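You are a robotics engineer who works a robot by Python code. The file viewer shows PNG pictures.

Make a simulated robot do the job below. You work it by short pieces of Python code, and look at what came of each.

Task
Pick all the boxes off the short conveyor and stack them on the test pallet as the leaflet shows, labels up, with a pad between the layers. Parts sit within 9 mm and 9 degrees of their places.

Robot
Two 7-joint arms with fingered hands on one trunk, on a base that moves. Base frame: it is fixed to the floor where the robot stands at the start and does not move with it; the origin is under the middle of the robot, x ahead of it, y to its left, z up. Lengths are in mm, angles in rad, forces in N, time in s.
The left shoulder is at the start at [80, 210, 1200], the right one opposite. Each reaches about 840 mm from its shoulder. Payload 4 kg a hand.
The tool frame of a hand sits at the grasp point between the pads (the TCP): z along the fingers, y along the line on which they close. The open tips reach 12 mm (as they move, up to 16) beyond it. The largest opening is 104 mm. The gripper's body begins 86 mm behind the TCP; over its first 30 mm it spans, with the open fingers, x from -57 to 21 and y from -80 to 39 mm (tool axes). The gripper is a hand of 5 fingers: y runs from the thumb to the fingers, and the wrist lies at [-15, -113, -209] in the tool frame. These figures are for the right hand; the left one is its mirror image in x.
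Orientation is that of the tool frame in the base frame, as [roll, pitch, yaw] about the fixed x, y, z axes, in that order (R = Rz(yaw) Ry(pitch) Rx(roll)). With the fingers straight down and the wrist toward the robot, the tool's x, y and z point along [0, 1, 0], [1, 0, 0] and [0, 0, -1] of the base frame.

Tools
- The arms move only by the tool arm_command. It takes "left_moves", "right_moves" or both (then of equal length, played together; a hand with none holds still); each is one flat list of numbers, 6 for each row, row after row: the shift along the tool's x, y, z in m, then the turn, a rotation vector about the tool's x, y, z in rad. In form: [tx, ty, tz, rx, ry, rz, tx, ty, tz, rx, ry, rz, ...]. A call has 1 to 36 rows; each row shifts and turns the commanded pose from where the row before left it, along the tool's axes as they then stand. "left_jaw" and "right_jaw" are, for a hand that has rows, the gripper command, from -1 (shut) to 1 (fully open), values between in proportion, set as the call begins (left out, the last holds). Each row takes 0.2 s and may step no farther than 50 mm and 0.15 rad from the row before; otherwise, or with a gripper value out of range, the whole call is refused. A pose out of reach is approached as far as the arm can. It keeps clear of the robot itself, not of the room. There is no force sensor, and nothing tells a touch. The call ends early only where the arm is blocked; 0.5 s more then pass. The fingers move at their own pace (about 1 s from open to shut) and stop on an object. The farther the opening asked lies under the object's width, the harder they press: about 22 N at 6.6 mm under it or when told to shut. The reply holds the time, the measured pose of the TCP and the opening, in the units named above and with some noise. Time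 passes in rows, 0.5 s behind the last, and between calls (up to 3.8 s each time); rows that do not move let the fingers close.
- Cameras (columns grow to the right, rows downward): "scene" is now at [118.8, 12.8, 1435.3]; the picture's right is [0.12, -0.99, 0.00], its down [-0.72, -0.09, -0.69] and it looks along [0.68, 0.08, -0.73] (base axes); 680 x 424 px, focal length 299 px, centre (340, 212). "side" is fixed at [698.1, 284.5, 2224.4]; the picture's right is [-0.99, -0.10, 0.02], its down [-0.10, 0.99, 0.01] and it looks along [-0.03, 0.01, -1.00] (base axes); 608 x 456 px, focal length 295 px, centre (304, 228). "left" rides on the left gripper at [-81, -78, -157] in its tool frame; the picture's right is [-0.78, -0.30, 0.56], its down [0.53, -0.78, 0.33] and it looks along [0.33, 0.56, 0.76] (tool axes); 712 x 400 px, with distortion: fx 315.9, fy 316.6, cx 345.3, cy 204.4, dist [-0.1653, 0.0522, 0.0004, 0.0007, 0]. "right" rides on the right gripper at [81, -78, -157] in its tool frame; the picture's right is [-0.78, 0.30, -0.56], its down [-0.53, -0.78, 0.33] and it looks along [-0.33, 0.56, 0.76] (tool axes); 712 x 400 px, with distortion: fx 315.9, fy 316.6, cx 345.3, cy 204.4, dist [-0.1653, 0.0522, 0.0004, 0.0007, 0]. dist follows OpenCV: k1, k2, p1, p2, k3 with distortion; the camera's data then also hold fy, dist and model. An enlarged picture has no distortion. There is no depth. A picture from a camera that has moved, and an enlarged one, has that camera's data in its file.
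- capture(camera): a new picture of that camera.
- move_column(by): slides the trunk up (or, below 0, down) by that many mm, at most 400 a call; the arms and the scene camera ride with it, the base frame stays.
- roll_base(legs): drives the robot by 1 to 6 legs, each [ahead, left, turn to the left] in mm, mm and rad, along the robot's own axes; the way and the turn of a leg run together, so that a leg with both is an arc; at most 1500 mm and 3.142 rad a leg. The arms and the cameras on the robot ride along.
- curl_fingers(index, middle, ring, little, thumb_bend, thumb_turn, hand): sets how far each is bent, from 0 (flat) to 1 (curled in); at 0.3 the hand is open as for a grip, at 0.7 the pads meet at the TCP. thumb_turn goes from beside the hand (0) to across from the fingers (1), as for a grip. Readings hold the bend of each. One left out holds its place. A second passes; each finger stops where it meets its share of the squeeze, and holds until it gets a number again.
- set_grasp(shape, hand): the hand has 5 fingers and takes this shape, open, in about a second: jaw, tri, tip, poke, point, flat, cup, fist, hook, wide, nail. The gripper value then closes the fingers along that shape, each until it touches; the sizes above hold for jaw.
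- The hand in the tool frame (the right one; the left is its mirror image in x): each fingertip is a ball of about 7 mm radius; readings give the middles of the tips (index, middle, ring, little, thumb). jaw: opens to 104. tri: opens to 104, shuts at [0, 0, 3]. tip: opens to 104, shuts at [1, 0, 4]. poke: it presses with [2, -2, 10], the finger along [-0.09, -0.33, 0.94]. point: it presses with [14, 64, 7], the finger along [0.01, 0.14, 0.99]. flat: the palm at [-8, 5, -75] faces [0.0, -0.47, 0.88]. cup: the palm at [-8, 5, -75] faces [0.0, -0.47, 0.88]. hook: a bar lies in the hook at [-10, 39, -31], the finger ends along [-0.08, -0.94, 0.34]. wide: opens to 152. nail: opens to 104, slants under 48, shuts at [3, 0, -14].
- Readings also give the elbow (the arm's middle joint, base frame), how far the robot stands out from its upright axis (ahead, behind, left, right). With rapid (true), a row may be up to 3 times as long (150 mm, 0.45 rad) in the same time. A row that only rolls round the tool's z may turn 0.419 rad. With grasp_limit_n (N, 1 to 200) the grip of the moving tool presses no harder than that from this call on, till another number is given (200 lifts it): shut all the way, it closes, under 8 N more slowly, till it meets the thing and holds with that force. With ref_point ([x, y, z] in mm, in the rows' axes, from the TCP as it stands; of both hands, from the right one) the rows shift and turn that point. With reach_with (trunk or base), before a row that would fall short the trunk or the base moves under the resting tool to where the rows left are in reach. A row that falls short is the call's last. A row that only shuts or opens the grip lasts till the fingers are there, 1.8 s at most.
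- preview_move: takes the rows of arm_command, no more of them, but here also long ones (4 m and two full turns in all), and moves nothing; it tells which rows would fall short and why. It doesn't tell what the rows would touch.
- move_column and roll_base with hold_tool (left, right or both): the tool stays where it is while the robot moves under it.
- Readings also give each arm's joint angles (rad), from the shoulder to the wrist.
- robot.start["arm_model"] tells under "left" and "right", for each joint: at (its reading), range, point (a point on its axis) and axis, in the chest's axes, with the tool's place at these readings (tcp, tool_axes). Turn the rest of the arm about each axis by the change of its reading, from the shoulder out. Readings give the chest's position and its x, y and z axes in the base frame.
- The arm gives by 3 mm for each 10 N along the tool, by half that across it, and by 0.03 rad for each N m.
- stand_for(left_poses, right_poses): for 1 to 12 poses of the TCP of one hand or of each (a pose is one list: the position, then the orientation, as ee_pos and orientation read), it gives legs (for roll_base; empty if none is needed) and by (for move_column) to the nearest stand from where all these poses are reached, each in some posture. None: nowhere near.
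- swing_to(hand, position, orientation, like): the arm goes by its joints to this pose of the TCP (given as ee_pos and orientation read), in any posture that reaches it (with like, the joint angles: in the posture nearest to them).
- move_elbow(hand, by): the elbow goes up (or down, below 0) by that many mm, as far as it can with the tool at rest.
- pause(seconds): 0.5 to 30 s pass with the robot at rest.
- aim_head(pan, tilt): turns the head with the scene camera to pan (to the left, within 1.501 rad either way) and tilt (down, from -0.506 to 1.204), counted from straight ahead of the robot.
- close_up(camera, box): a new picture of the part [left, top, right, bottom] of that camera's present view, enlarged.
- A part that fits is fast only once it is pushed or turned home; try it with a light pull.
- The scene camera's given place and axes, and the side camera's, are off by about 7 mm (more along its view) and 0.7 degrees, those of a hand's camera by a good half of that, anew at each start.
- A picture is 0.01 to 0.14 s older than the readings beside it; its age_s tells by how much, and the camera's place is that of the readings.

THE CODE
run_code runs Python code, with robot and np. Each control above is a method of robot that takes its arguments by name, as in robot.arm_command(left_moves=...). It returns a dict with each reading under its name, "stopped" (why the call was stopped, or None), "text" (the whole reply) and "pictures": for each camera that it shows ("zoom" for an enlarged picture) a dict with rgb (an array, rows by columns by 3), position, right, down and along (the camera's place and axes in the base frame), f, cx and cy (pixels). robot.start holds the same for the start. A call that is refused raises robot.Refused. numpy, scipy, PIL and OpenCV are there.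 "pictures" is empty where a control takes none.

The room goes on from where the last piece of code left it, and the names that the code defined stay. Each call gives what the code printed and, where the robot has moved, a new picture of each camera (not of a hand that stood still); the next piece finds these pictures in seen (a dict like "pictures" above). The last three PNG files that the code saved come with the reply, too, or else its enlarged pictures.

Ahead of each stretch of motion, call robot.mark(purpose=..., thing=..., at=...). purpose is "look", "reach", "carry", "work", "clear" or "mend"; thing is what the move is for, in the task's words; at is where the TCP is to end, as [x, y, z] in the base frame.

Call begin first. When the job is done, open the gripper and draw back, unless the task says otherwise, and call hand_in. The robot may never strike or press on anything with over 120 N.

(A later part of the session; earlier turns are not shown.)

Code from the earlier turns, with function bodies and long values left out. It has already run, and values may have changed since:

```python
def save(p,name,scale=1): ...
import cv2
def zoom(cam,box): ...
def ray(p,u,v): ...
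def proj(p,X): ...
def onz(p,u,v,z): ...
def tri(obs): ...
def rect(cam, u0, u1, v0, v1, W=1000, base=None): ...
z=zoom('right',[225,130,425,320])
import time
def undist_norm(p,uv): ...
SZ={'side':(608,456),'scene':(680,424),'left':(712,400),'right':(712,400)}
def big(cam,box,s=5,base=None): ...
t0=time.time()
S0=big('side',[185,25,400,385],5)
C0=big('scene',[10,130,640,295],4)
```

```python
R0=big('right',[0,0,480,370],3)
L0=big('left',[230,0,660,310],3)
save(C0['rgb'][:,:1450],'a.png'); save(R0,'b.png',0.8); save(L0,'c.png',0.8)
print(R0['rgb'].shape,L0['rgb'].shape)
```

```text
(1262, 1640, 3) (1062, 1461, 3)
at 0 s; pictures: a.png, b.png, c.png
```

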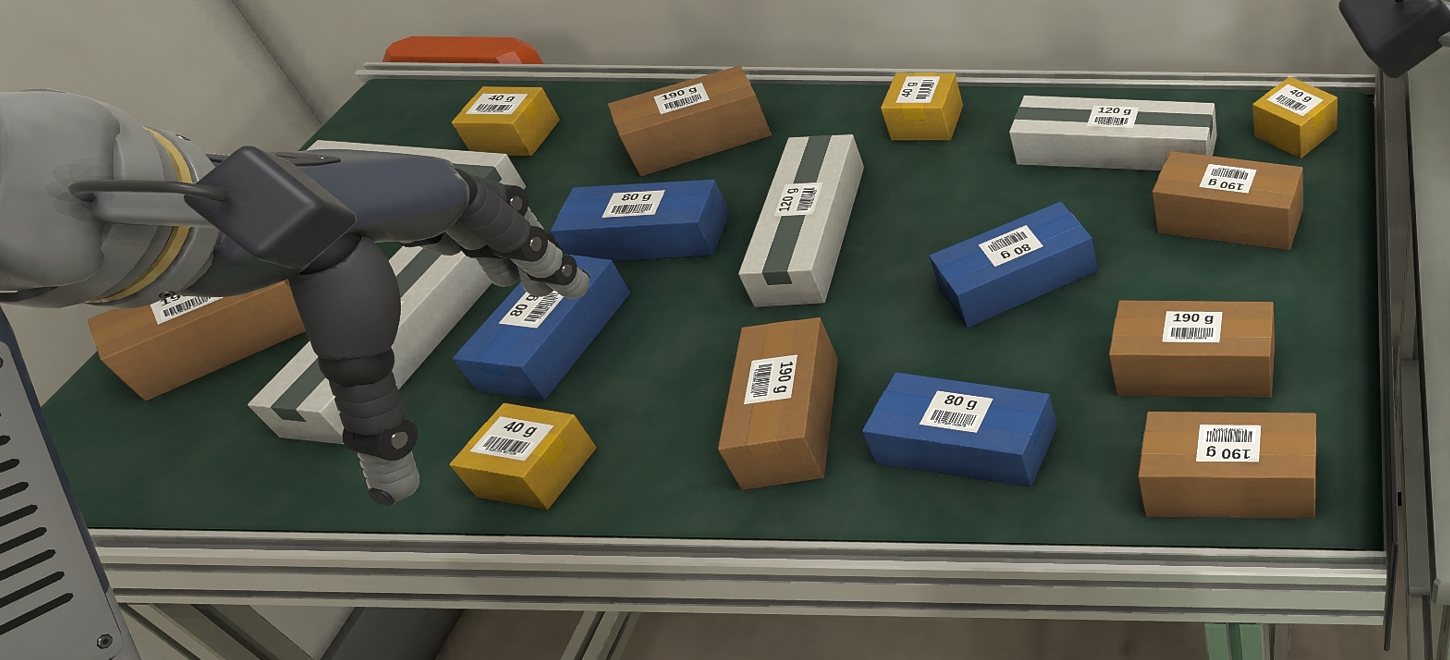

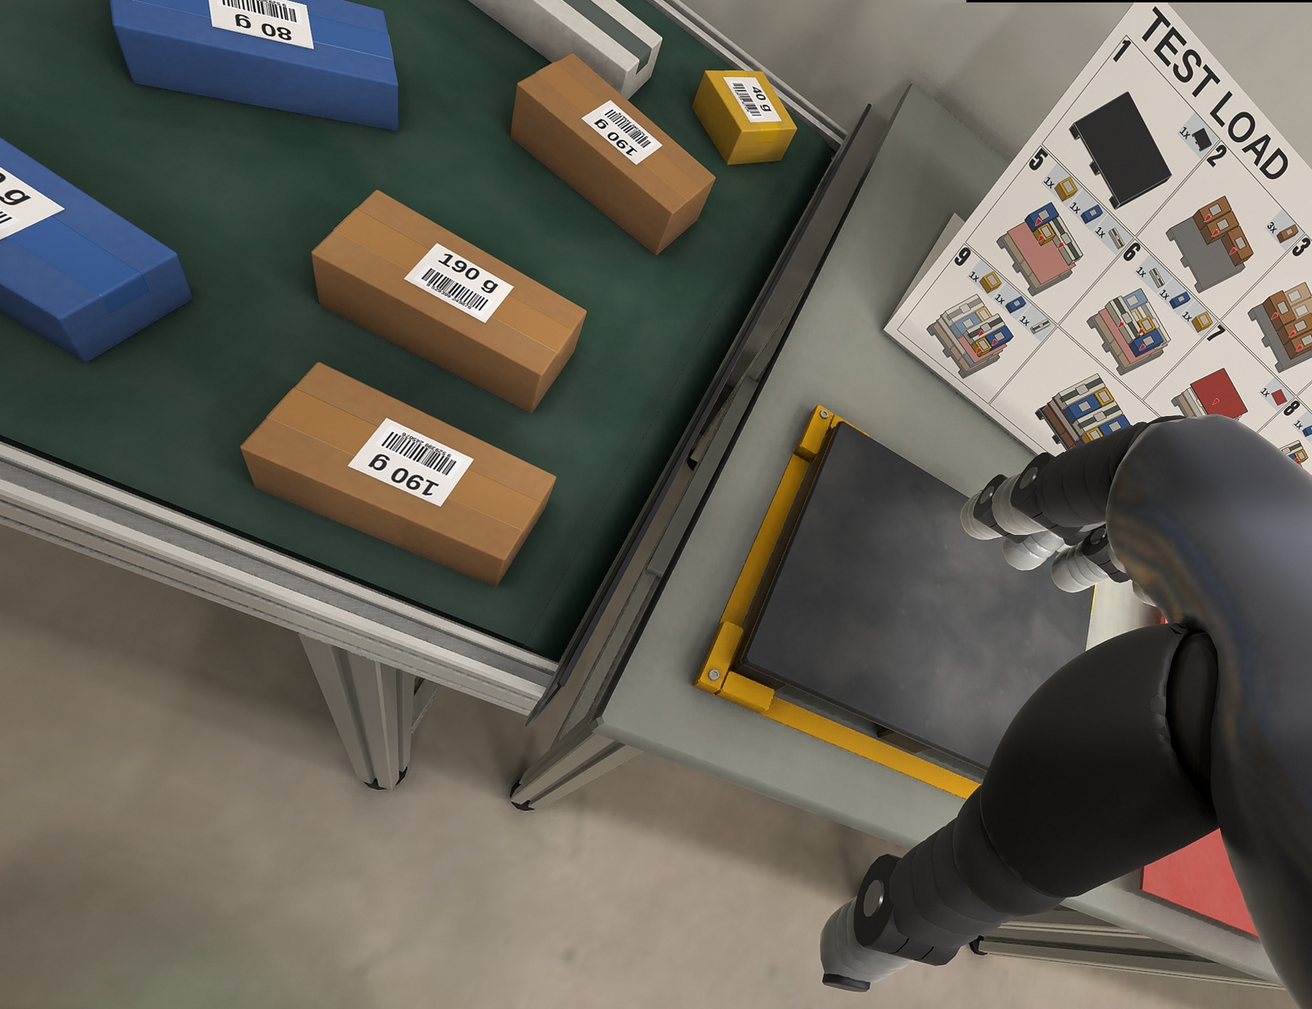

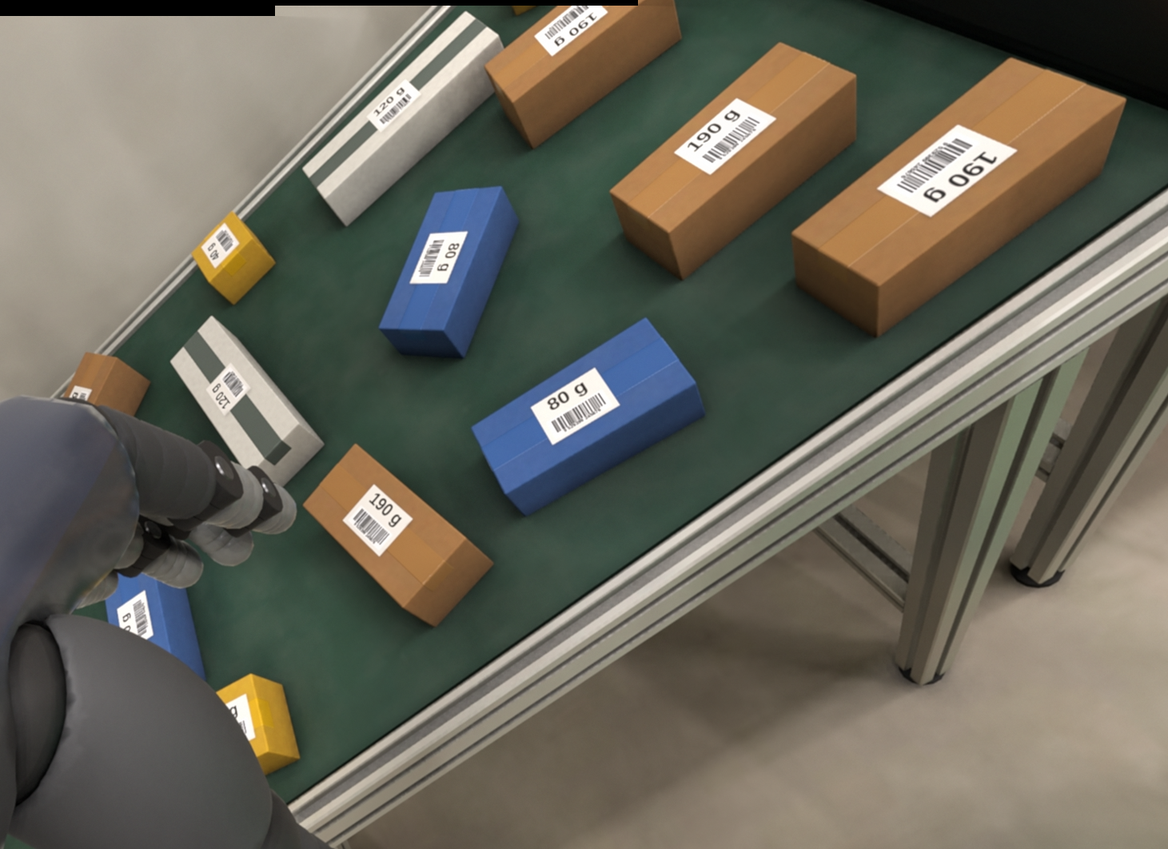

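```python
from scipy.spatial.transform import Rotation as Rot
from scipy.optimize import least_squares
def corr(p,c):
    # c: dx,dy,dz (mm, camera axes), rx,ry,rz (rad, camera axes)
    Rm=np.stack([p['right'],p['down'],p['along']],1).astype(float)
    U,_,Vt=np.linalg.svd(Rm); Rm=U@Vt
    R2=Rm@Rot.from_rotvec(c[3:6]).as_matrix()
    q=dict(p); q['position']=np.array(p['position'])+Rm@np.array(c[:3]); q['right'],q['down'],q['along']=R2[:,0],R2[:,1],R2[:,2]
    return q
tops={'br1':[(658,786),(716,786),(716,906),(658,906)],'br2':[(547,822),(604,822),(605,942),(547,942)],'br3':[(377,805),(434,812),(416,932),(358,923)],
'br4':[(573,1165),(690,1141),(700,1197),(584,1222)],'br5':[(235,1349),(285,1320),(350,1421),(301,1451)],'br6':[(505,1634),(545,1592),(628,1677),(589,1719)],
'bl1':[(635,982),(691,990),(674,1106),(618,1099)],'bl2':[(419,1010),(465,978),(534,1073),(489,1106)],'bl3':[(397,1315),(454,1311),(466,1428),(411,1434)],'bl4':[(501,1360),(618,1374),(612,1430),(495,1416)],
'wh1':[(272,892),(329,894),(322,1075),(265,1073)],'wh2':[(331,1216),(511,1197),(516,1253),(336,1272)],'wh3':[(487,1480),(665,1494),(661,1551),(481,1536)],'wh4':[(366,1510),(423,1515),(408,1696),(352,1692)],
'ye1':[(259,777),(305,811),(274,856),(227,823)],'ye2':[(230,1147),(287,1146),(288,1203),(230,1204)],'ye3':[(661,1315),(718,1323),(709,1380),(653,1372)],'ye4':[(264,1530),(321,1530),(321,1588),(265,1588)]}
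# point tracks: side, scene, right(0.8), left(0.8)
T=[ dict(side=(658,786),scene=(1315,413),right=(557,477),left=(1012,58)),
dict(side=(716,786),scene=(1317,478),right=(505,563),left=(1125,99)),
dict(side=(716,906),scene=(1140,477),right=(241,450),left=(880,285)),
dict(side=(658,906),scene=(1147,412),right=(318,362),left=(792,232)),
dict(side=(547,822),scene=(1273,302),right=(587,311),left=(781,43)),
dict(side=(604,822),scene=(1274,357),right=(541,375),left=(856,75)),
dict(side=(605,942),scene=(1110,354),right=(312,253),left=(671,233)),
dict(side=(547,942),scene=(1118,300),right=(377,190),left=(610,194)),
dict(side=(377,805),scene=(1303,166),right=(714,177)),
dict(side=(358,923),scene=(1167,152),right=(573,54),left=(485,67)),
dict(side=(416,932),scene=(1153,192),right=(518,85),left=(520,101)),
dict(side=(635,982),scene=(1050,394),right=(177,251),left=(646,319)),
dict(side=(618,1099),scene=(897,373),left=(472,428)),
dict(side=(674,1106),scene=(863,429),left=(505,494)),
dict(side=(419,1010),scene=(1060,202),left=(435,192)),
dict(side=(489,1106),scene=(930,254),left=(380,328)),
dict(side=(573,1165),scene=(820,317),left=(355,445)),
dict(side=(584,1222),scene=(742,326),left=(304,503)),
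dict(side=(331,1216),scene=(853,135),left=(211,316)),
dict(side=(336,1272),scene=(788,137),left=(171,363)),
dict(side=(265,1073),scene=(1021,96),left=(303,171)),
dict(side=(259,777),scene=(1337,97),right=(797,123)),
dict(side=(661,1315),scene=(574,414),left=(251,674)),
dict(side=(264,1530),scene=(541,88)),dict(side=(661,1551),scene=(248,404)),dict(side=(589,1719),scene=(88,319)),dict(side=(235,1349),scene=(738,66)),
]
IM={'side':S0,'scene':C0,'right':R0,'left':L0}; scl={'side':1,'scene':1,'right':.8,'left':.8}
cams=['side','scene','right','left']
sig={'side':[5,5,9,.008,.008,.008],'scene':[5,5,9,.008,.008,.008],'right':[3,3,5,.005,.005,.005],'left':[3,3,5,.005,.005,.005]}
X0=np.array([tri([(IM[c],t[c][0]/scl[c],t[c][1]/scl[c]) for c in t])[0] for t in T])
def res(v):
    C={c:corr(IM[c],v[6*i:6*i+6]) for i,c in enumerate(cams)}
    X=v[24:].reshape(-1,3); r=[]
    for t,x in zip(T,X):
        for c in t: r+=list((proj(C[c],x)[0]-np.array(t[c])/scl[c])/1.2)
    for i,c in enumerate(cams): r+=list(v[6*i:6*i+6]/sig[c])
    return np.array(r)
s=least_squares(res,np.r_[np.zeros(24),X0.ravel()],loss='soft_l1',x_scale='jac')
np.set_printoptions(precision=3,suppress=True,linewidth=160)
print(s.x[:24].reshape(4,6)); print(s.x[24:].reshape(-1,3)); print(np.abs(s.fun).max(),s.fun.std())
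CC={c:s.x[6*i:6*i+6].copy() for i,c in enumerate(cams)}
```

```text
[[  1.914  -0.129   1.001   0.003   0.002   0.   ]
 [  0.052  -7.435 -16.815   0.013   0.003   0.005]
 [  0.284  -0.314  -0.081  -0.002  -0.     -0.   ]
 [  1.049   0.818   5.833  -0.003  -0.003  -0.   ]]
[[621.064  75.229 842.446]
 [568.629  69.215 841.43 ]
 [556.003 179.487 841.95 ]
 [609.057 186.    842.72 ]
 [721.218 118.823 842.453]
 [668.507 113.453 842.665]
 [656.478 223.303 842.349]
 [710.326 230.096 840.747]
 [880.095 119.002 841.196]
 [887.051 228.883 841.561]
 [831.617 230.849 843.646]
 [624.289 259.211 833.093]
 [629.734 369.87  833.951]
 [576.505 372.874 835.917]
 [822.962 305.783 835.042]
 [749.266 388.073 834.087]
 [665.386 437.31  844.742]
 [649.679 486.706 845.905]
 [886.332 505.094 835.781]
 [876.36  557.824 834.681]
 [960.342 378.541 833.42 ]
 [992.566 103.733 836.123]
 [567.662 570.421 834.63 ]
 [919.016 805.507 835.656]
 [546.903 789.749 838.483]
 [599.694 949.354 847.329]
 [960.537 637.319 844.577]]
4.134903024888199 0.8123034874695658
at 0 s; pictures: none, as the robot has not moved
```

```python
from scipy.ndimage import map_coordinates, gaussian_filter
def Rz(a): c,s=np.cos(a),np.sin(a); return np.array([[c,-s,0],[s,c,0],[0,0,1.]])
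# cuboid: [x,y,yaw,zbase,L,W,H]
def cub_pts(b,loc):  # loc in [-.5,.5]^2 x [0,1]
    return (np.atleast_2d(loc)*[b[4],b[5],b[6]])@Rz(b[2]).T+[b[0],b[1],b[3]]
EDG=[]
for ax in range(3):
    o=[a for a in range(3) if a!=ax]
    for s0 in(-1,1):
        for s1 in(-1,1):
            p=np.zeros(3);p[o[0]]=s0*.5;p[o[1]]=s1*.5;q=p.copy();p[ax]=-.5;q[ax]=.5
            n0=np.zeros(3);n0[o[0]]=s0;n1=np.zeros(3);n1[o[1]]=s1
            EDG.append((p+[0,0,.5],q+[0,0,.5],n0,n1))
def occl(cam,P,b,shrink=0.8):
    Rm=Rz(b[2]); c=np.array([b[0],b[1],b[3]+b[6]/2]); h=np.array(b[4:7])/2-shrink; h=np.maximum(h,0.3)
    o=(np.array(cam['position'])-c)@Rm; d=(P-c)@Rm-o
    with np.errstate(all='ignore'):
        t1=(-h-o)/d;t2=(h-o)/d
    tn=np.minimum(t1,t2).max(1);tf=np.maximum(t1,t2).min(1)
    return (tn<tf)&(tn<0.999)
def samples(cam,name,objs,step=4,only_top=False):
    b=objs[name]; out=[]
    for p,q,n0,n1 in EDG:
        if only_top and min(p[2],q[2])<.99: continue
        P,Q=cub_pts(b,p)[0],cub_pts(b,q)[0]; v=np.array(cam['position'])-(P+Q)/2; v/=np.linalg.norm(v)
        f0,f1=(Rz(b[2])@n0)@v,(Rz(b[2])@n1)@v
        if max(f0,f1)<=0.0: continue
        Ln=np.linalg.norm(P-Q)
        if Ln<8: continue
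        n=max(3,int(Ln/step)); t=np.linspace(3/Ln,1-3/Ln,n)
        loc=p+t[:,None]*(q-p); X=cub_pts(b,loc); ok=np.ones(n,bool)
        for k,o in objs.items():
            if k!=name: ok&=~occl(cam,X,o,-1.0 if o[3]+o[6]>b[3]+2 and abs(o[3]+o[6]-b[3]-b[6])>3 else 0.8)
        uv=proj(cam,X); d=proj(cam,X+(Q-P)/Ln)-uv; d/=np.linalg.norm(d,axis=1)[:,None]+1e-9
        H,W=cam['rgb'].shape[:2]
        ok&=(uv[:,0]>8)&(uv[:,0]<W-8)&(uv[:,1]>8)&(uv[:,1]<H-8)&((X-cam['position'])@cam['along']>20)
        for i in np.where(ok)[0]: out.append((loc[i],uv[i],np.array([-d[i,1],d[i,0]])))
    return out
def prep(im):
    if 'sm' not in im:
        im['sm']=gaussian_filter(np.sqrt(im['rgb'].astype(np.float32))*16,(0.8,0.8,0))
    return im['sm']
def search(sm,smp,rad,thr=2.5):
    if not smp: return []
    uv=np.array([s[1] for s in smp]);n=np.array([s[2] for s in smp]);t=np.arange(-rad-1,rad+1.01,0.5)
    tg=np.stack([n[:,1],-n[:,0]],1); prof=0
    for k in(-2,0,2):
        P=uv[:,None]+t[None,:,None]*n[:,None]+k*tg[:,None]
        prof=prof+np.stack([map_coordinates(sm[...,c],[P[...,1],P[...,0]],order=1,mode='nearest') for c in range(3)],-1)/3
    g=np.linalg.norm(prof[:,2:]-prof[:,:-2],axis=-1); tt=t[1:-1]
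    gw=g*np.exp(-.5*(tt/(rad*0.8))**2); out=[]
    for i in range(len(smp)):
        j=gw[i].argmax()
        if j==0 or j==len(tt)-1 or g[i,j]<thr: continue
        a,b_,c=g[i,j-1:j+2]; den=a-2*b_+c
        dl=np.clip(.5*(a-c)/den,-1,1) if den<-1e-6 else 0
        out.append((smp[i][0],uv[i]+n[i]*(tt[j]+dl*.5),n[i],min(1,g[i,j]/10)))
    return out
def draw(cam,objs,names=None,col=(0,255,255),img=None):
    im=(cam['rgb'] if img is None else img).copy()
    for k in names or objs:
        for loc,uv,n in samples(cam,k,objs,step=2.5): cv2.circle(im,(int(round(uv[0]*8)),int(round(uv[1]*8))),5,col,-1,cv2.LINE_AA,3)
    return im
DIM={'br':[112,54,44],'bl':[112,54,36],'wh':[170,54,36],'ye':[54,54,36]}; zb=799.
Sc=corr(S0,CC['side']); OB={}
for k,c in tops.items():
    P=np.array([onz(Sc,u,v,zb+DIM[k[:2]][2]) for u,v in c]); e1=(P[1]-P[0]+P[2]-P[3])/2; e2=(P[3]-P[0]+P[2]-P[1])/2
    e=e1 if np.linalg.norm(e1)>np.linalg.norm(e2) else e2
    OB[k]=np.array([*P.mean(0)[:2],np.arctan2(e[1],e[0]),zb,*DIM[k[:2]]])
names=list(OB); types=list(DIM)
def unpack(v):
    C={c:v[6*i:6*i+6] for i,c in enumerate(cams)}
    D={t:v[24+3*i:27+3*i] for i,t in enumerate(types)}; z=v[36]
    O={k:np.array([*v[37+3*i:40+3*i],z,*D[k[:2]]]) for i,k in enumerate(names)}
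    return C,O
v=np.r_[np.concatenate([CC[c] for c in cams]),np.array([DIM[t] for t in types]).ravel(),zb,np.concatenate([OB[k][:3] for k in names])]
for rad in(8,5,3,2.5):
    C,O=unpack(v); M=[]
    for c in cams:
        cam=corr(IM[c],C[c]); sm=prep(IM[c])
        for k in names:
            m=search(sm,samples(cam,k,O),rad)
            if m: M.append((c,k,*[np.array([x[i] for x in m]) for i in range(4)]))
    def res(v):
        C,O=unpack(v); cm={c:corr(IM[c],C[c]) for c in cams}
        r=[((proj(cm[c],cub_pts(O[k],loc))-uv)*n).sum(1)*w for c,k,loc,uv,n,w in M]
        return np.concatenate(r+[C[c]/sig[c]*1.5 for c in cams])
    s=least_squares(res,v,loss='soft_l1',f_scale=.7,x_scale='jac',max_nfev=15); v=s.x
    print(rad,len(s.fun),np.median(np.abs(s.fun)))
C,O=unpack(v); print(v[:24].reshape(4,6)); print(v[24:36].reshape(4,3),v[36])
for k in names: print(k,O[k][:2],np.degrees(O[k][2]))
save(draw(corr(C0,C['scene']),O)[:,:1450],'a.png'); save(draw(corr(S0,C['side']),O)[720:1760,150:800],'b.png')
```

```text
8 7534 0.2478882846616988
5 7280 0.21052955068134552
3 7237 0.18510738964948686
2.5 7221 0.17552653353705566
[[  0.834  -0.137   1.762   0.002   0.002   0.003]
 [ -0.769  -6.191 -14.889   0.014   0.004   0.003]
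 [  1.283  -0.648  -0.165  -0.003  -0.001  -0.   ]
 [  1.1     1.72    8.78   -0.002  -0.001  -0.003]]
[[111.863  53.912  43.524]
 [111.808  53.783  34.558]
 [170.263  54.259  34.614]
 [ 53.883  53.894  34.592]] 797.0967563684605
br1 [589.803 128.132] 96.37856924374576
br2 [690.495 171.85 ] 96.18082023704726
br3 [858.229 175.722] 85.96455173085405
br4 [606.92  446.592] -162.01881270802897
br5 [908.998 666.181] 128.9660164564782
br6 [628.573 898.462] 140.5941375004409
bl1 [601.373 316.623] 86.53009746208645
bl2 [767.797 330.015] 132.04737829247895
bl3 [779.668 643.42 ] 102.09079555721972
bl4 [661.12 655.21] 177.92909614226446
wh1 [940.845 291.962] 93.15495637736487
wh2 [801.135 515.291] -168.24808243360656
wh3 [634.552 767.554] -180.21336700435518
wh4 [800.718 867.273] 90.416308565219
ye1 [984.672 138.637] 149.673677228539
ye2 [959.302 473.578] -172.6619085485541
ye3 [543.511 599.235] 85.62851801147161
ye4 [893.094 831.916] 95.33638146526052
at 0 s; pictures: a.png, b.png
```

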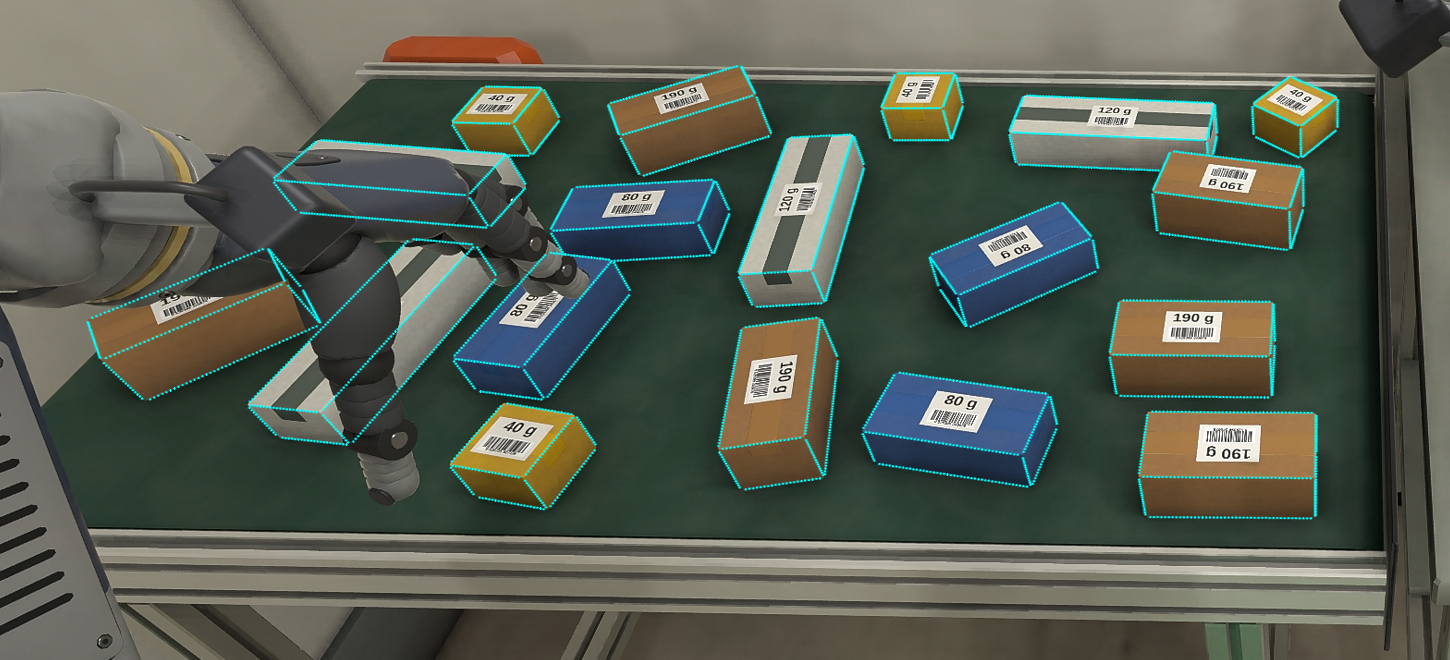

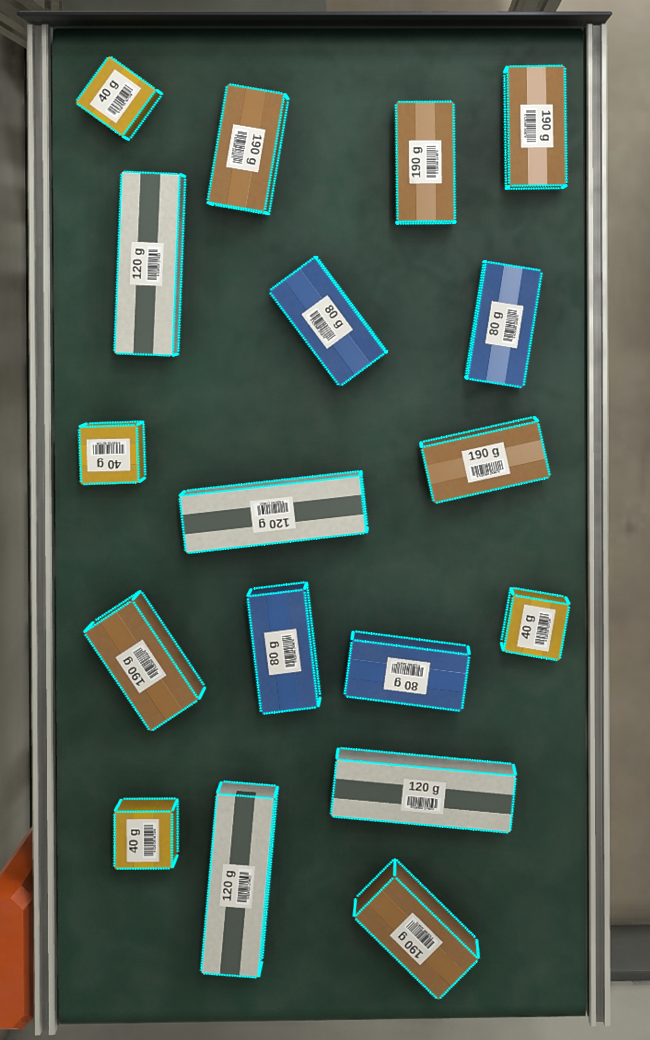

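```python
CC={c:C[c].copy() for c in cams}; OB=O
Sc,Cc,Rc,Lc=[corr(IM[c],CC[c]) for c in cams]
save(C0['rgb'][:,1350:],'a.png',1.2)
save(S0['rgb'][30:780,400:800],'b.png',2)
```

```text
at 0 s; pictures: a.png, b.png
```

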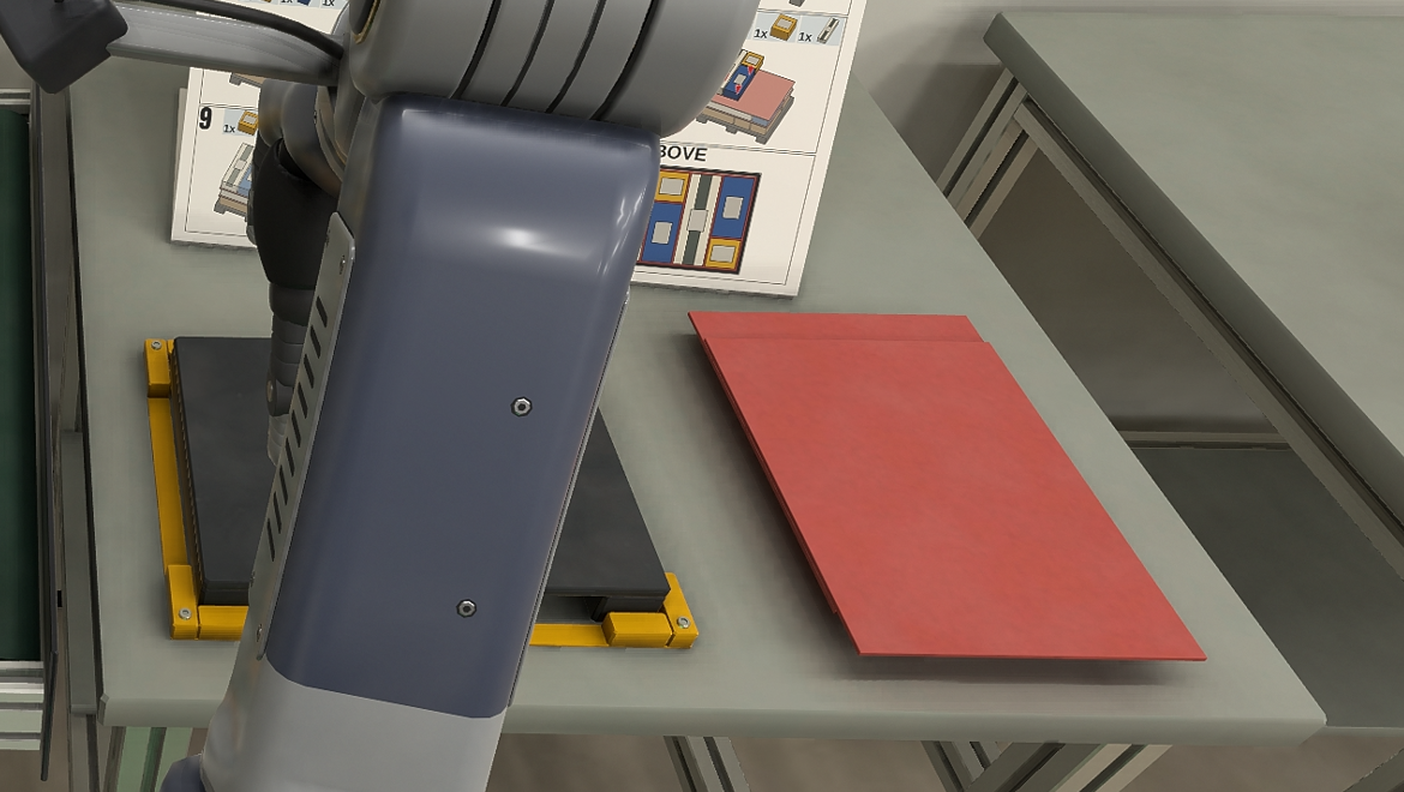

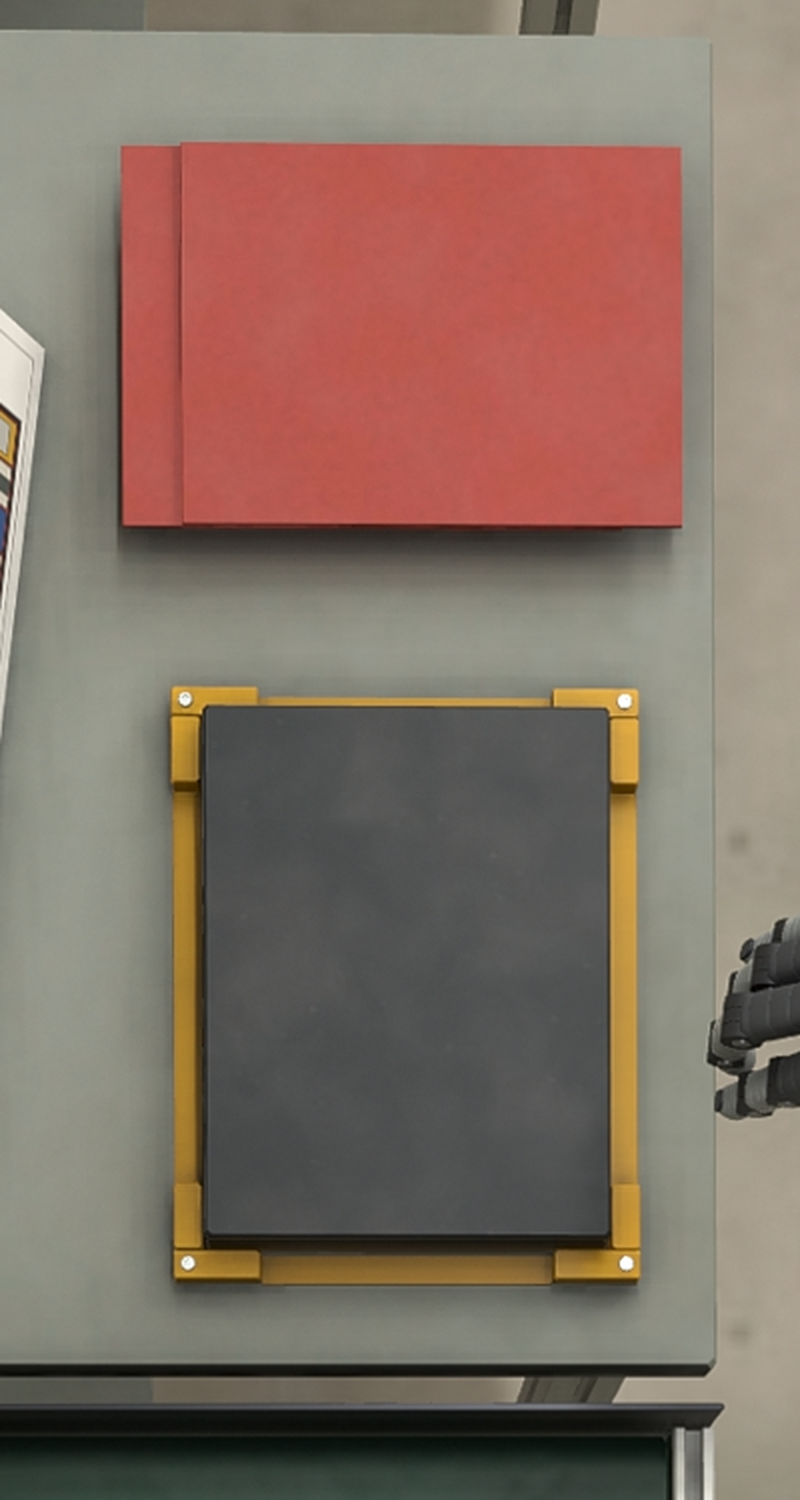

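```python
sb=lambda u,v:(Sc,400+u/2,30+v/2); sa=lambda u,v:(Cc,1350+u/1.2,v/1.2); rb=lambda u,v:(Rc,u/.8,v/.8)
pts={'pal_BL':[sb(207,1234),sa(175,337),rb(842,422)],'pal_FL':[sb(609,1235),sa(205,583),rb(745,662)],'pal_FR':[sb(609,708),sa(669,591)],
'pad_FL':[sb(682,525),sa(861,654)],'pad_FR':[sb(681,148),sa(1206,658)],'pad_BL':[sb(183,522),sa(706,338)],'pad_BR':[sb(181,143),sa(989,342)],
'pad2_BL':[sb(123,525),sa(688,311)],'pad2_BR':[sb(121,146),sa(966,316)],
'tab_FL':[sb(713,1362),sa(104,697),rb(600,718)],'tab_FR':[sb(711,39),sa(1323,715)],
'screwFL':[sb(626,1263),sa(185,613),rb(714,674)],'screwBL':[sb(187,1263),sa(156,344),rb(824,413)],'screwFR':[sb(624,701),sa(683,621)],
'plateF':[sb(724,1405),sa(46,781),rb(527,727)],'plateB':[(Sc,168,733),rb(869,104)],
'railF':[(Sc,745,745),(Cc,1385,560)]}
PT={}
for k,o in pts.items(): PT[k],e=tri(o); print(k,PT[k],np.round(e,1))
```

```text
pal_BL [778.66  -42.456 827.402] [0.7 0.3 1. ]
pal_FL [589.917 -61.853 825.932] [0.7 0.2 0.9]
pal_FR [ 614.047 -307.813  826.582] [0.1 0.1]
pad_FL [ 587.692 -399.474  822.61 ] [0.5 0.5]
pad_FR [ 605.515 -574.801  824.214] [0.5 0.5]
pad_BL [ 822.039 -374.84   824.035] [0.8 0.8]
pad_BR [ 839.858 -551.156  824.168] [0.9 0.9]
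pad2_BL [ 850.265 -371.434  821.096] [0.5 0.5]
pad2_BR [ 868.172 -548.992  820.208] [0.9 0.9]
tab_FL [531.989 -12.563 796.267] [0.5 0.5 0.9]
tab_FR [ 594.881 -642.439  799.712] [0.2 0.2]
screwFL [579.547 -52.588 811.563] [0.4 0.2 0.4]
screwBL [787.838 -31.214 811.812] [0.6 0.5 0.5]
screwFR [ 606.338 -318.368  811.74 ] [0.2 0.2]
plateF [517.395   8.882 740.718] [12.   8.1  8.7]
plateB [1080.584   71.852  835.816] [0.1 0.1]
railF [539.957  21.428 800.432] [0.5 0.5]
at 0 s; pictures: none, as the robot has not moved
```

```python
z1=zoom('scene',[50,150,170,265]); save(z1,'a.png',1.6)
z2=zoom('side',[335,245,425,305]); save(z2,'b.png',1.6)
z3=zoom('right',[280,130,560,390]); save(z3,'c.png',1.6)
def pose(r,h): return np.array(r[h+'_ee_pos'],float),Rot.from_euler('xyz',r[h+'_orientation']).as_matrix()
p,Rm=pose(robot.start,'right')
def ontool(cam,u,v,x,p=p,Rm=Rm):
    o,d=ray(cam,u,v); o=(o-p)@Rm; d=d@Rm; return o+d*(x-o[0])/d[0]
for n,(u,v,x) in dict(tip=(978,520,6),dip=(988,495,14),pip=(1033,477,15),ttip=(845,958,0),tip_ip=(875,890,10),tmcp=(1000,830,5),tb=(1150,700,5)).items():
    print(n,ontool(Rc,u/.8,v/.8,x))
```

```text
tip [ 6.    59.816  8.245]
dip [14.    54.284 -9.718]
pip [ 15.     46.982 -33.114]
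ttip [  0.    -61.038   6.89 ]
tip_ip [ 10.    -50.559 -15.753]
tmcp [  5.    -38.219 -44.34 ]
tb [  5.    -18.856 -75.578]
at 0 s; pictures: a.png, b.png, c.png
```

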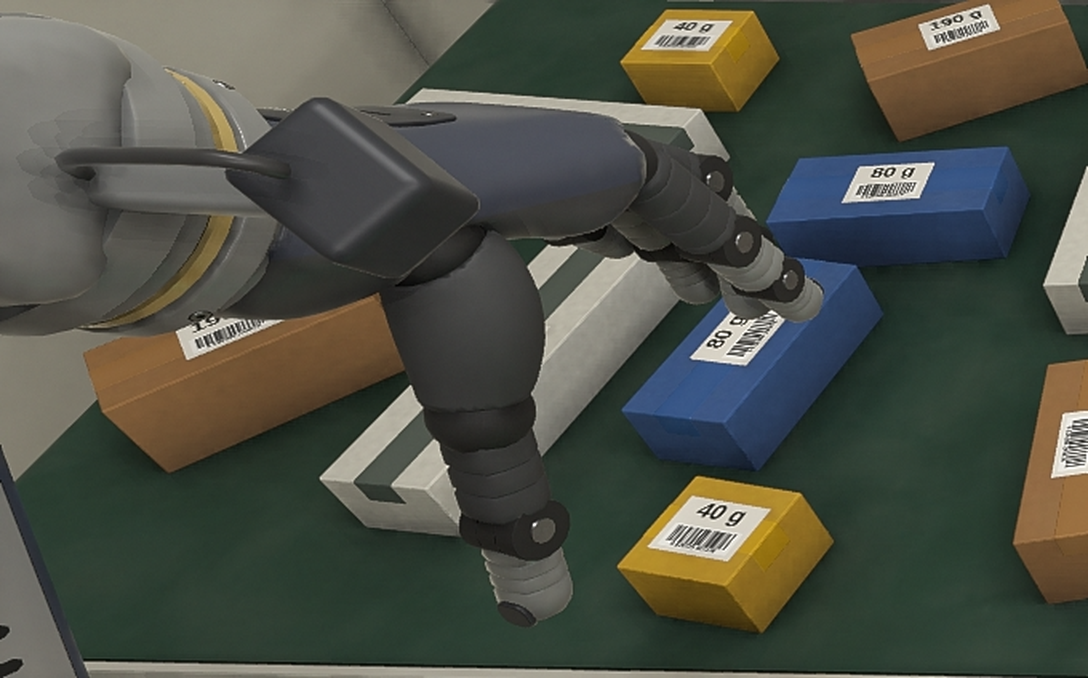

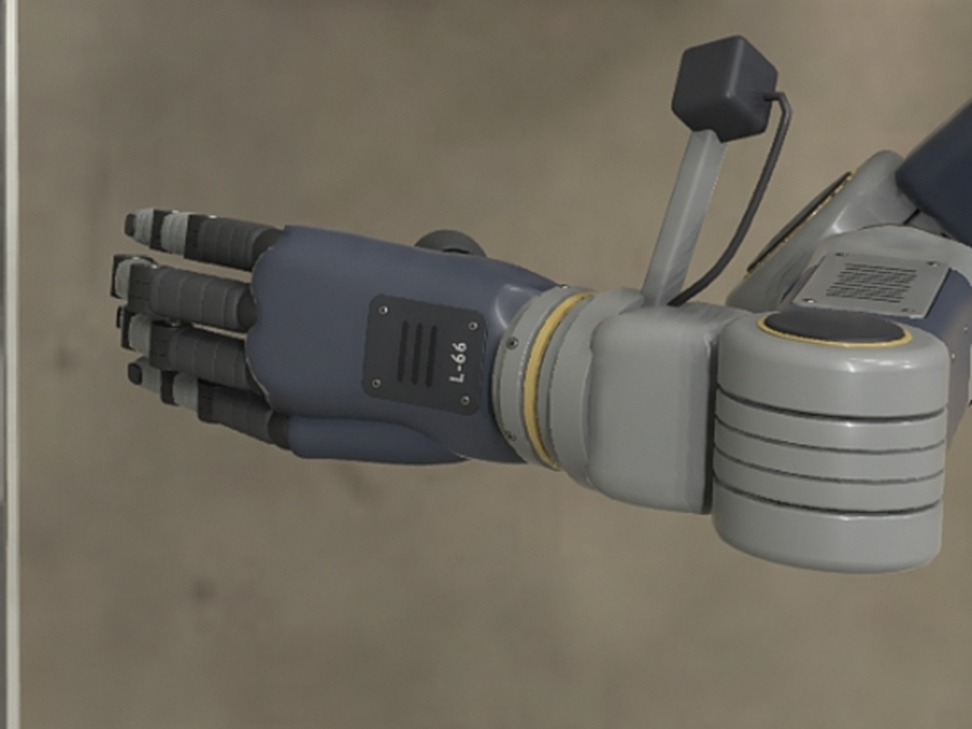

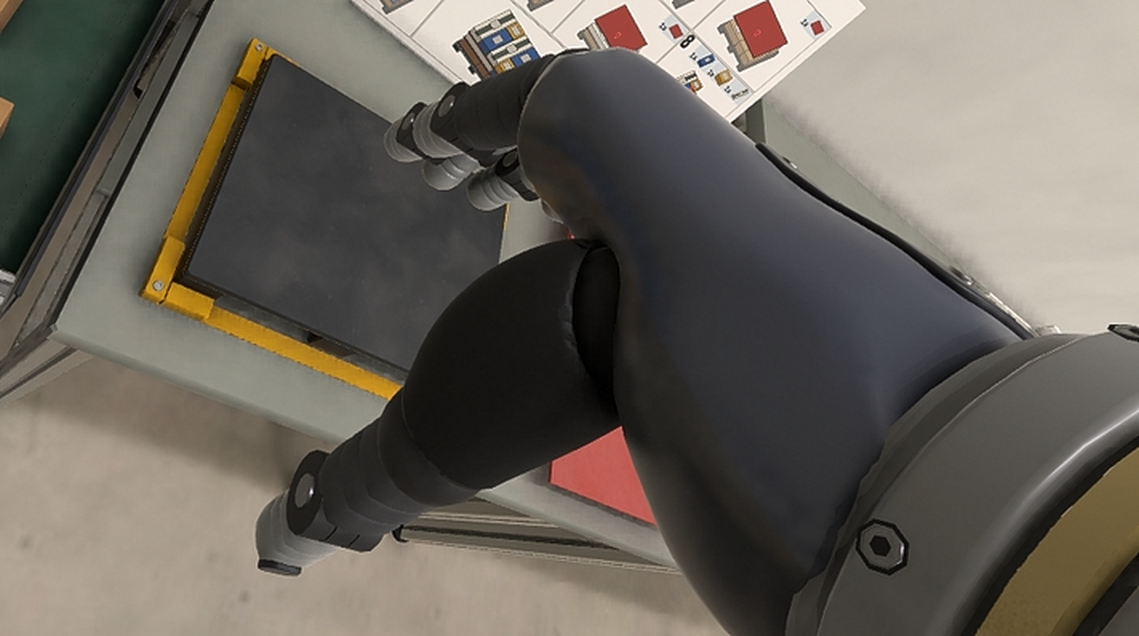

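```python
sc0=corr(robot.start['pictures']['scene'],CC['scene']); sd0=corr(robot.start['pictures']['side'],CC['side'])
for n,(u,v) in dict(convR=(328,373),convL=(161,367),tabL=(368,372),tabR=(489,367),tab2=(543,367)).items(): print(n,onz(sc0,u,v,0))
print('conv leg',onz(Rc,385/.8,785/.8,0),onz(Lc,922/.8,677/.8,0),'table leg',onz(Rc,522/.8,802/.8,0),onz(Lc,1037/.8,578/.8,0))
for u,v in [(1035,660),(905,765),(888,905),(975,1005)]: print('base',onz(Sc,u,v,250),onz(Sc,u,v,100))
print('wall/kick',onz(Sc,900,1640,0),onz(Sc,900,1700,100), 'conv end',onz(Sc,755,1745,800),onz(Sc,190,1753,800))
print('plate top', onz(Sc,762,732,836),onz(Sc,168,733,836))
AM=robot.start['arm_model']
def fk(h,q,full=False):
    m=AM[h]; T=np.eye(4); ax=[];pt=[]
    for i in range(7):
        a=np.array(m['axis'][i]);a/=np.linalg.norm(a);p=np.array(m['point'][i])
        ax.append(T[:3,:3]@a);pt.append(T[:3,:3]@p+T[:3,3])
        th=q[i]-m['at'][i];K=np.array([[0,-a[2],a[1]],[a[2],0,-a[0]],[-a[1],a[0],0]])
        R=np.eye(3)+np.sin(th)*K+(1-np.cos(th))*K@K;E=np.eye(4);E[:3,:3]=R;E[:3,3]=p-R@p;T=T@E
    P=T[:3,:3]@np.array(m['tcp'])+T[:3,3];R=T[:3,:3]@np.array(m['tool_axes']).T
    return (P,R,np.array(ax),np.array(pt)) if full else (P,R)
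def ik(h,P,R,q0,it=60,null=0.15):
    q=np.array(q0,float);rg=np.array(AM[h]['range']);mid=rg.mean(1);hw=(rg[:,1]-rg[:,0])/2
    for k in range(it):
        p,r,ax,pt=fk(h,q,True);e=np.r_[(P-p)/300,Rot.from_matrix(R@r.T).as_rotvec()]
        J=np.vstack([np.cross(ax,p-pt).T/300,ax.T]);Ji=J.T@np.linalg.inv(J@J.T+1e-3*np.eye(6))
        x=(q-mid)/hw; g=-(x**5)*null*(k<it-8)
        dq=Ji@e+(np.eye(7)-Ji@J)@g; n=np.abs(dq).max()
        q=np.clip(q+dq*min(1,.3/max(n,1e-9)),rg[:,0],rg[:,1])
    p,r,ax,pt=fk(h,q,True)
    return q,np.linalg.norm(P-p)+300*np.linalg.norm(Rot.from_matrix(R@r.T).as_rotvec()),np.minimum(q-rg[:,0],rg[:,1]-q).min(),pt
def Rdown(phi): # fingers down, tool y (thumb->fingers) along heading phi
    y=np.array([np.cos(phi),np.sin(phi),0]);z=np.array([0,0,-1.]);return np.stack([np.cross(y,z),y,z],1)
def tochest(st,P,R): # st: x,y,heading,column
    Q=Rz(st[2]);return Q.T@(np.array(P)-[st[0],st[1],1200+st[3]]),Q.T@R
print(Rdown(0))
PC=(PT['pal_BL']+PT['pal_FR'])/2; e=PT['pal_FL']-PT['pal_FR']; PA=np.arctan2(e[1],e[0])-np.pi/2
print(PC,np.degrees(PA),np.linalg.norm(e),np.linalg.norm(PT['pal_BL']-PT['pal_FL']))
q0=np.array(AM['left']['at'])
for st in[(200,0,0,0),(200,100,0,0),(200,100,0,-100)]:
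  for ph in(0,-90,90):
    q,e,m,pt=ik('left',*tochest(st,[PC[0],PC[1],880],Rdown(PA+np.radians(ph))),q0,150)
    print(st,ph,q.round(2),round(e,1),round(m,2),pt[3].round())
```

```text
convR [516.488 111.552   0.   ]
convL [451.018 859.081   0.   ]
tabL [541.842 -64.392   0.   ]
tabR [ 627.779 -603.69     0.   ]
tab2 [ 656.961 -845.176    0.   ]
conv leg [521.962 109.205   0.   ] [525.99  129.308   0.   ] table leg [567.632 -44.435   0.   ] [573.2   -38.385   0.   ]
base [ 101.309 -232.611  250.   ] [  55.995 -271.916  100.   ]
base [262.179 -74.778 250.   ] [ 229.098 -102.082  100.   ]
base [266.494 114.201 250.   ] [233.74  101.266 100.   ]
base [136.132 236.396 250.   ] [ 93.466 232.753 100.   ]
wall/kick [  83.553 1201.93     0.   ] [ 102.527 1247.738  100.   ] conv end [435.464 985.638 800.   ] [ 977.851 1038.767  800.   ]
plate top [529.027  14.693 836.   ] [1080.552   71.808  836.   ]
[[-0.  1.  0.]
 [ 1.  0.  0.]
 [ 0.  0. -1.]]
[ 696.353 -175.135  826.992] 5.603105686739027 247.1416971781481 189.74233591097519
(200, 0, 0, 0) 0 [-0.48  0.98 -0.91  1.05  0.11 -1.57  1.29] 0.0 0.44 [ 301.  111. -175.]
(200, 0, 0, 0) -90 [-0.16  1.05 -0.99  0.96  1.18 -1.13 -0.61] 0.0 0.87 [ 332.  184. -157.]
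(200, 0, 0, 0) 90 [-0.96  1.75 -0.24  0.03 -0.12 -1.68  2.54] 437.7 0.0 [252. -34.  35.]
(200, 100, 0, 0) 0 [-0.85  1.23 -0.81  0.41  0.13 -1.34  1.34] 0.0 0.38 [ 272.    8. -112.]
(200, 100, 0, 0) -90 [-0.54  1.19 -0.78  0.49  1.12 -1.04 -0.7 ] 0.0 0.46 [ 319.   79. -122.]
(200, 100, 0, 0) 90 [-1.11  1.98 -0.27  0.03 -0.06 -1.59  2.61] 694.5 0.0 [207. -44. 101.]
(200, 100, 0, -100) 0 [-0.8   1.38 -0.9   0.53  0.28 -1.53  1.27] 0.0 0.47 [293.  10. -67.]
(200, 100, 0, -100) -90 [-0.5   1.34 -0.83  0.6   1.16 -1.2  -0.57] 0.0 0.57 [339.  84. -80.]
(200, 100, 0, -100) 90 [-1.14  2.13 -0.32  0.03 -0.07 -1.72  2.57] 687.0 0.0 [193. -30. 144.]
at 0 s; pictures: none, as the robot has not moved
```

```python
Uv=np.array([np.cos(PA),np.sin(PA),0]);Wv=np.array([-np.sin(PA),np.cos(PA),0])
def PW(u,w,z): return np.array([PC[0],PC[1],0])+u*Uv+w*Wv+[0,0,z]
def stand(w,hd,u=185,col=0): p=u*Uv+w*Wv; return (p[0],p[1],np.radians(hd),col)
seedsL=[np.array(AM['left']['at']),np.array([-0.2,1.05,-1,1,1,-1.2,-.5]),np.array([.5,1,-.8,1.2,.3,-1.5,1.])]
def reach(h,st,P,R,seeds):
    best=-1;bq=None
    for s in seeds:
        q,e,m,pt=ik(h,*tochest(st,P,R),s,45,0.25)
        if e<2 and m>best: best,bq=m,q
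        if best>.3: break
    return best,bq
def wrap(a): return (a+np.pi)%(2*np.pi)-np.pi
t0=time.time()
for hd in(-20,):
  for k in names:
    b=OB[k]; phs=[b[2]+np.pi/2*i for i in (range(4) if k[:2]=='ye' else (1,3))]
    for ph in phs:
        ph=wrap(ph)
        if abs(ph)>2.2: continue
        row=[]
        for w in(-30,30,100,200,300,400,500):
            st=stand(w,hd); row.append(min(reach('left',st,[b[0],b[1],z],Rdown(ph),seedsL)[0] for z in(830,900)))
        print(hd,k,b[:2].round(),round(np.degrees(ph)),np.round(row,2))
print(time.time()-t0)
```

```text
-20 br1 [590. 128.] 6 [ 0.14  0.22  0.16  0.08  0.09  0.24 -1.  ]
-20 br2 [690. 172.] 6 [ 0.39  0.35  0.29  0.24  0.27  0.39 -1.  ]
-20 br3 [858. 176.] -4 [ 0.65  0.65  0.66  0.68  0.62 -1.   -1.  ]
-20 br4 [607. 447.] -72 [0.03 0.03 0.06 0.1  0.26 0.45 0.64]
-20 br4 [607. 447.] 108 [ 0.17  0.1   0.02 -1.    0.04  0.17  0.12]
-20 br5 [909. 666.] 39 [-1.   -1.   -1.    0.46  0.66  0.67  0.56]
-20 br6 [629. 898.] 51 [-1.   -1.   -1.    0.59  0.58  0.47  0.37]
-20 bl1 [601. 317.] -3 [0.2  0.27 0.24 0.26 0.26 0.19 0.25]
-20 bl2 [768. 330.] 42 [0.42 0.35 0.27 0.19 0.16 0.19 0.04]
-20 bl3 [780. 643.] 12 [-1.    0.56  0.66  0.61  0.57  0.54  0.49]
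-20 bl4 [661. 655.] -92 [-1.   -1.   -1.    0.19  0.31  0.4   0.49]
-20 bl4 [661. 655.] 88 [0.66 0.54 0.41 0.24 0.12 0.09 0.05]
-20 wh1 [941. 292.] 3 [ 0.74  0.79  0.79  0.67  0.33 -1.   -1.  ]
-20 wh2 [801. 515.] -78 [-1.   -1.   -1.    0.39  0.49  0.58  0.66]
-20 wh2 [801. 515.] 102 [ 0.41  0.31  0.23  0.16  0.11  0.04 -1.  ]
-20 wh3 [635. 768.] -90 [-1.   -1.   -1.   -1.    0.19  0.25  0.33]
-20 wh3 [635. 768.] 90 [0.09 0.59 0.61 0.42 0.25 0.11 0.07]
-20 wh4 [801. 867.] 0 [-1.   -1.   -1.   -1.    0.4   0.7   0.67]
-20 ye1 [985. 139.] -120 [-1 -1 -1 -1 -1 -1 -1]
-20 ye1 [985. 139.] -30 [ 0.25  0.19 -1.   -1.   -1.   -1.   -1.  ]
-20 ye1 [985. 139.] 60 [-1 -1 -1 -1 -1 -1 -1]
-20 ye2 [959. 474.] -83 [-1 -1 -1 -1 -1 -1 -1]
-20 ye2 [959. 474.] 7 [-1.   -1.    0.34  0.51  0.48  0.23 -1.  ]
-20 ye2 [959. 474.] 97 [-1 -1 -1 -1 -1 -1 -1]
-20 ye3 [544. 599.] 86 [ 0.53  0.43  0.31  0.14 -1.   -1.   -1.  ]
-20 ye3 [544. 599.] -94 [-1.    0.05 -1.   -1.   -1.    0.03  0.28]
-20 ye3 [544. 599.] -4 [0.16 0.09 0.06 0.08 0.22 0.14 0.19]
-20 ye4 [893. 832.] 95 [-1 -1 -1 -1 -1 -1 -1]
-20 ye4 [893. 832.] -85 [-1 -1 -1 -1 -1 -1 -1]
-20 ye4 [893. 832.] 5 [-1.   -1.   -1.   -1.   -1.    0.44  0.69]
42.111156940460205
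at 0 s; pictures: none, as the robot has not moved
```

```python
def Rx(a): return Rot.from_rotvec([a,0,0]).as_matrix()
RF=Rdown(PA);RR=Rdown(PA-np.pi/2)
# tilt sign check: which lifts the thumb
print((RR@Rx(np.radians(20)))@[0,-34,8],(RR@Rx(np.radians(-20)))@[0,-34,8])
tests={'B_R':(PW(29,9,868),RR),'C_F':(PW(58,-58,868),RF),'F_R':(PW(-29,-107,868),RR),'F_Rt':(PW(-29,-107,880),RR@Rx(np.radians(20))),'D_F':(PW(-78,58,868),RF),'D_Ft':(PW(-78,58,880),RF@Rx(np.radians(-20))),
'w2_F':(PW(58,-29,905),RF),'b3_Rt':(PW(29,-107,955),RR@Rx(np.radians(20))),'hiR':(PW(29,-107,1010),RR),'hiF':(PW(-60,60,980),RF)}
for col in(0,60):
 for hd in(-20,-10):
  for k,(P,R) in tests.items():
    print(col,hd,k,np.round([reach('left',stand(w,hd,col=col),P,R,seedsL)[0] for w in(-30,0,30,60,100)],2))
```

```text
[-3.387 34.52   4.111] [ -2.852  29.074 -19.146]
0 -20 B_R [0.78 0.81 0.84 0.88 0.71]
0 -20 C_F [ 0.49  0.54  0.59  0.31 -1.  ]
0 -20 F_R [0.89 0.9  0.74 0.54 0.08]
0 -20 F_Rt [ 0.66  0.46  0.07 -1.   -1.  ]
0 -20 D_F [0.17 0.17 0.17 0.18 0.22]
0 -20 D_Ft [0.31 0.3  0.3  0.3  0.31]
0 -20 w2_F [0.37 0.41 0.46 0.54 0.27]
0 -20 b3_Rt [ 0.4 -1.  -1.  -1.  -1. ]
0 -20 hiR [ 0.7   0.72  0.54  0.28 -1.  ]
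0 -20 hiF [0.28 0.26 0.24 0.2  0.17]
0 -10 B_R [0.83 0.86 0.77 0.62 0.34]
0 -10 C_F [ 0.61  0.48  0.13 -1.   -1.  ]
0 -10 F_R [ 0.8   0.62  0.39 -1.   -1.  ]
0 -10 F_Rt [ 0.29 -1.   -1.   -1.   -1.  ]
0 -10 D_F [0.2  0.21 0.23 0.26 0.32]
0 -10 D_Ft [0.35 0.34 0.34 0.34 0.36]
0 -10 w2_F [ 0.48  0.54  0.54  0.24 -1.  ]
0 -10 b3_Rt [-1 -1 -1 -1 -1]
0 -10 hiR [ 0.59  0.36 -1.   -1.   -1.  ]
0 -10 hiF [0.27 0.24 0.22 0.21 0.22]
60 -20 B_R [0.87 0.91 0.91 0.78 0.57]
60 -20 C_F [ 0.64  0.66  0.43 -1.   -1.  ]
60 -20 F_R [ 0.92  0.78  0.6   0.36 -1.  ]
60 -20 F_Rt [ 0.57  0.31 -1.   -1.   -1.  ]
60 -20 D_F [0.34 0.33 0.33 0.34 0.37]
60 -20 D_Ft [0.65 0.39 0.38 0.38 0.39]
60 -20 w2_F [0.5  0.54 0.6  0.53 0.02]
60 -20 b3_Rt [ 0.35 -1.   -1.   -1.   -1.  ]
60 -20 hiR [ 0.78  0.72  0.53  0.26 -1.  ]
60 -20 hiF [0.04 0.04 0.07 0.11 0.17]
60 -10 B_R [0.89 0.77 0.64 0.47 0.06]
60 -10 C_F [ 0.56  0.29 -1.   -1.   -1.  ]
60 -10 F_R [ 0.67  0.47  0.16 -1.   -1.  ]
60 -10 F_Rt [ 0.07 -1.   -1.   -1.   -1.  ]
60 -10 D_F [0.37 0.37 0.38 0.41 0.46]
60 -10 D_Ft [0.55 0.43 0.43 0.43 0.45]
60 -10 w2_F [ 0.61  0.65  0.41 -1.   -1.  ]
60 -10 b3_Rt [-1 -1 -1 -1 -1]
60 -10 hiR [ 0.57  0.35 -1.   -1.   -1.  ]
60 -10 hiF [0.12 0.15 0.18 0.21 0.27]
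at 0 s; pictures: none, as the robot has not moved
```

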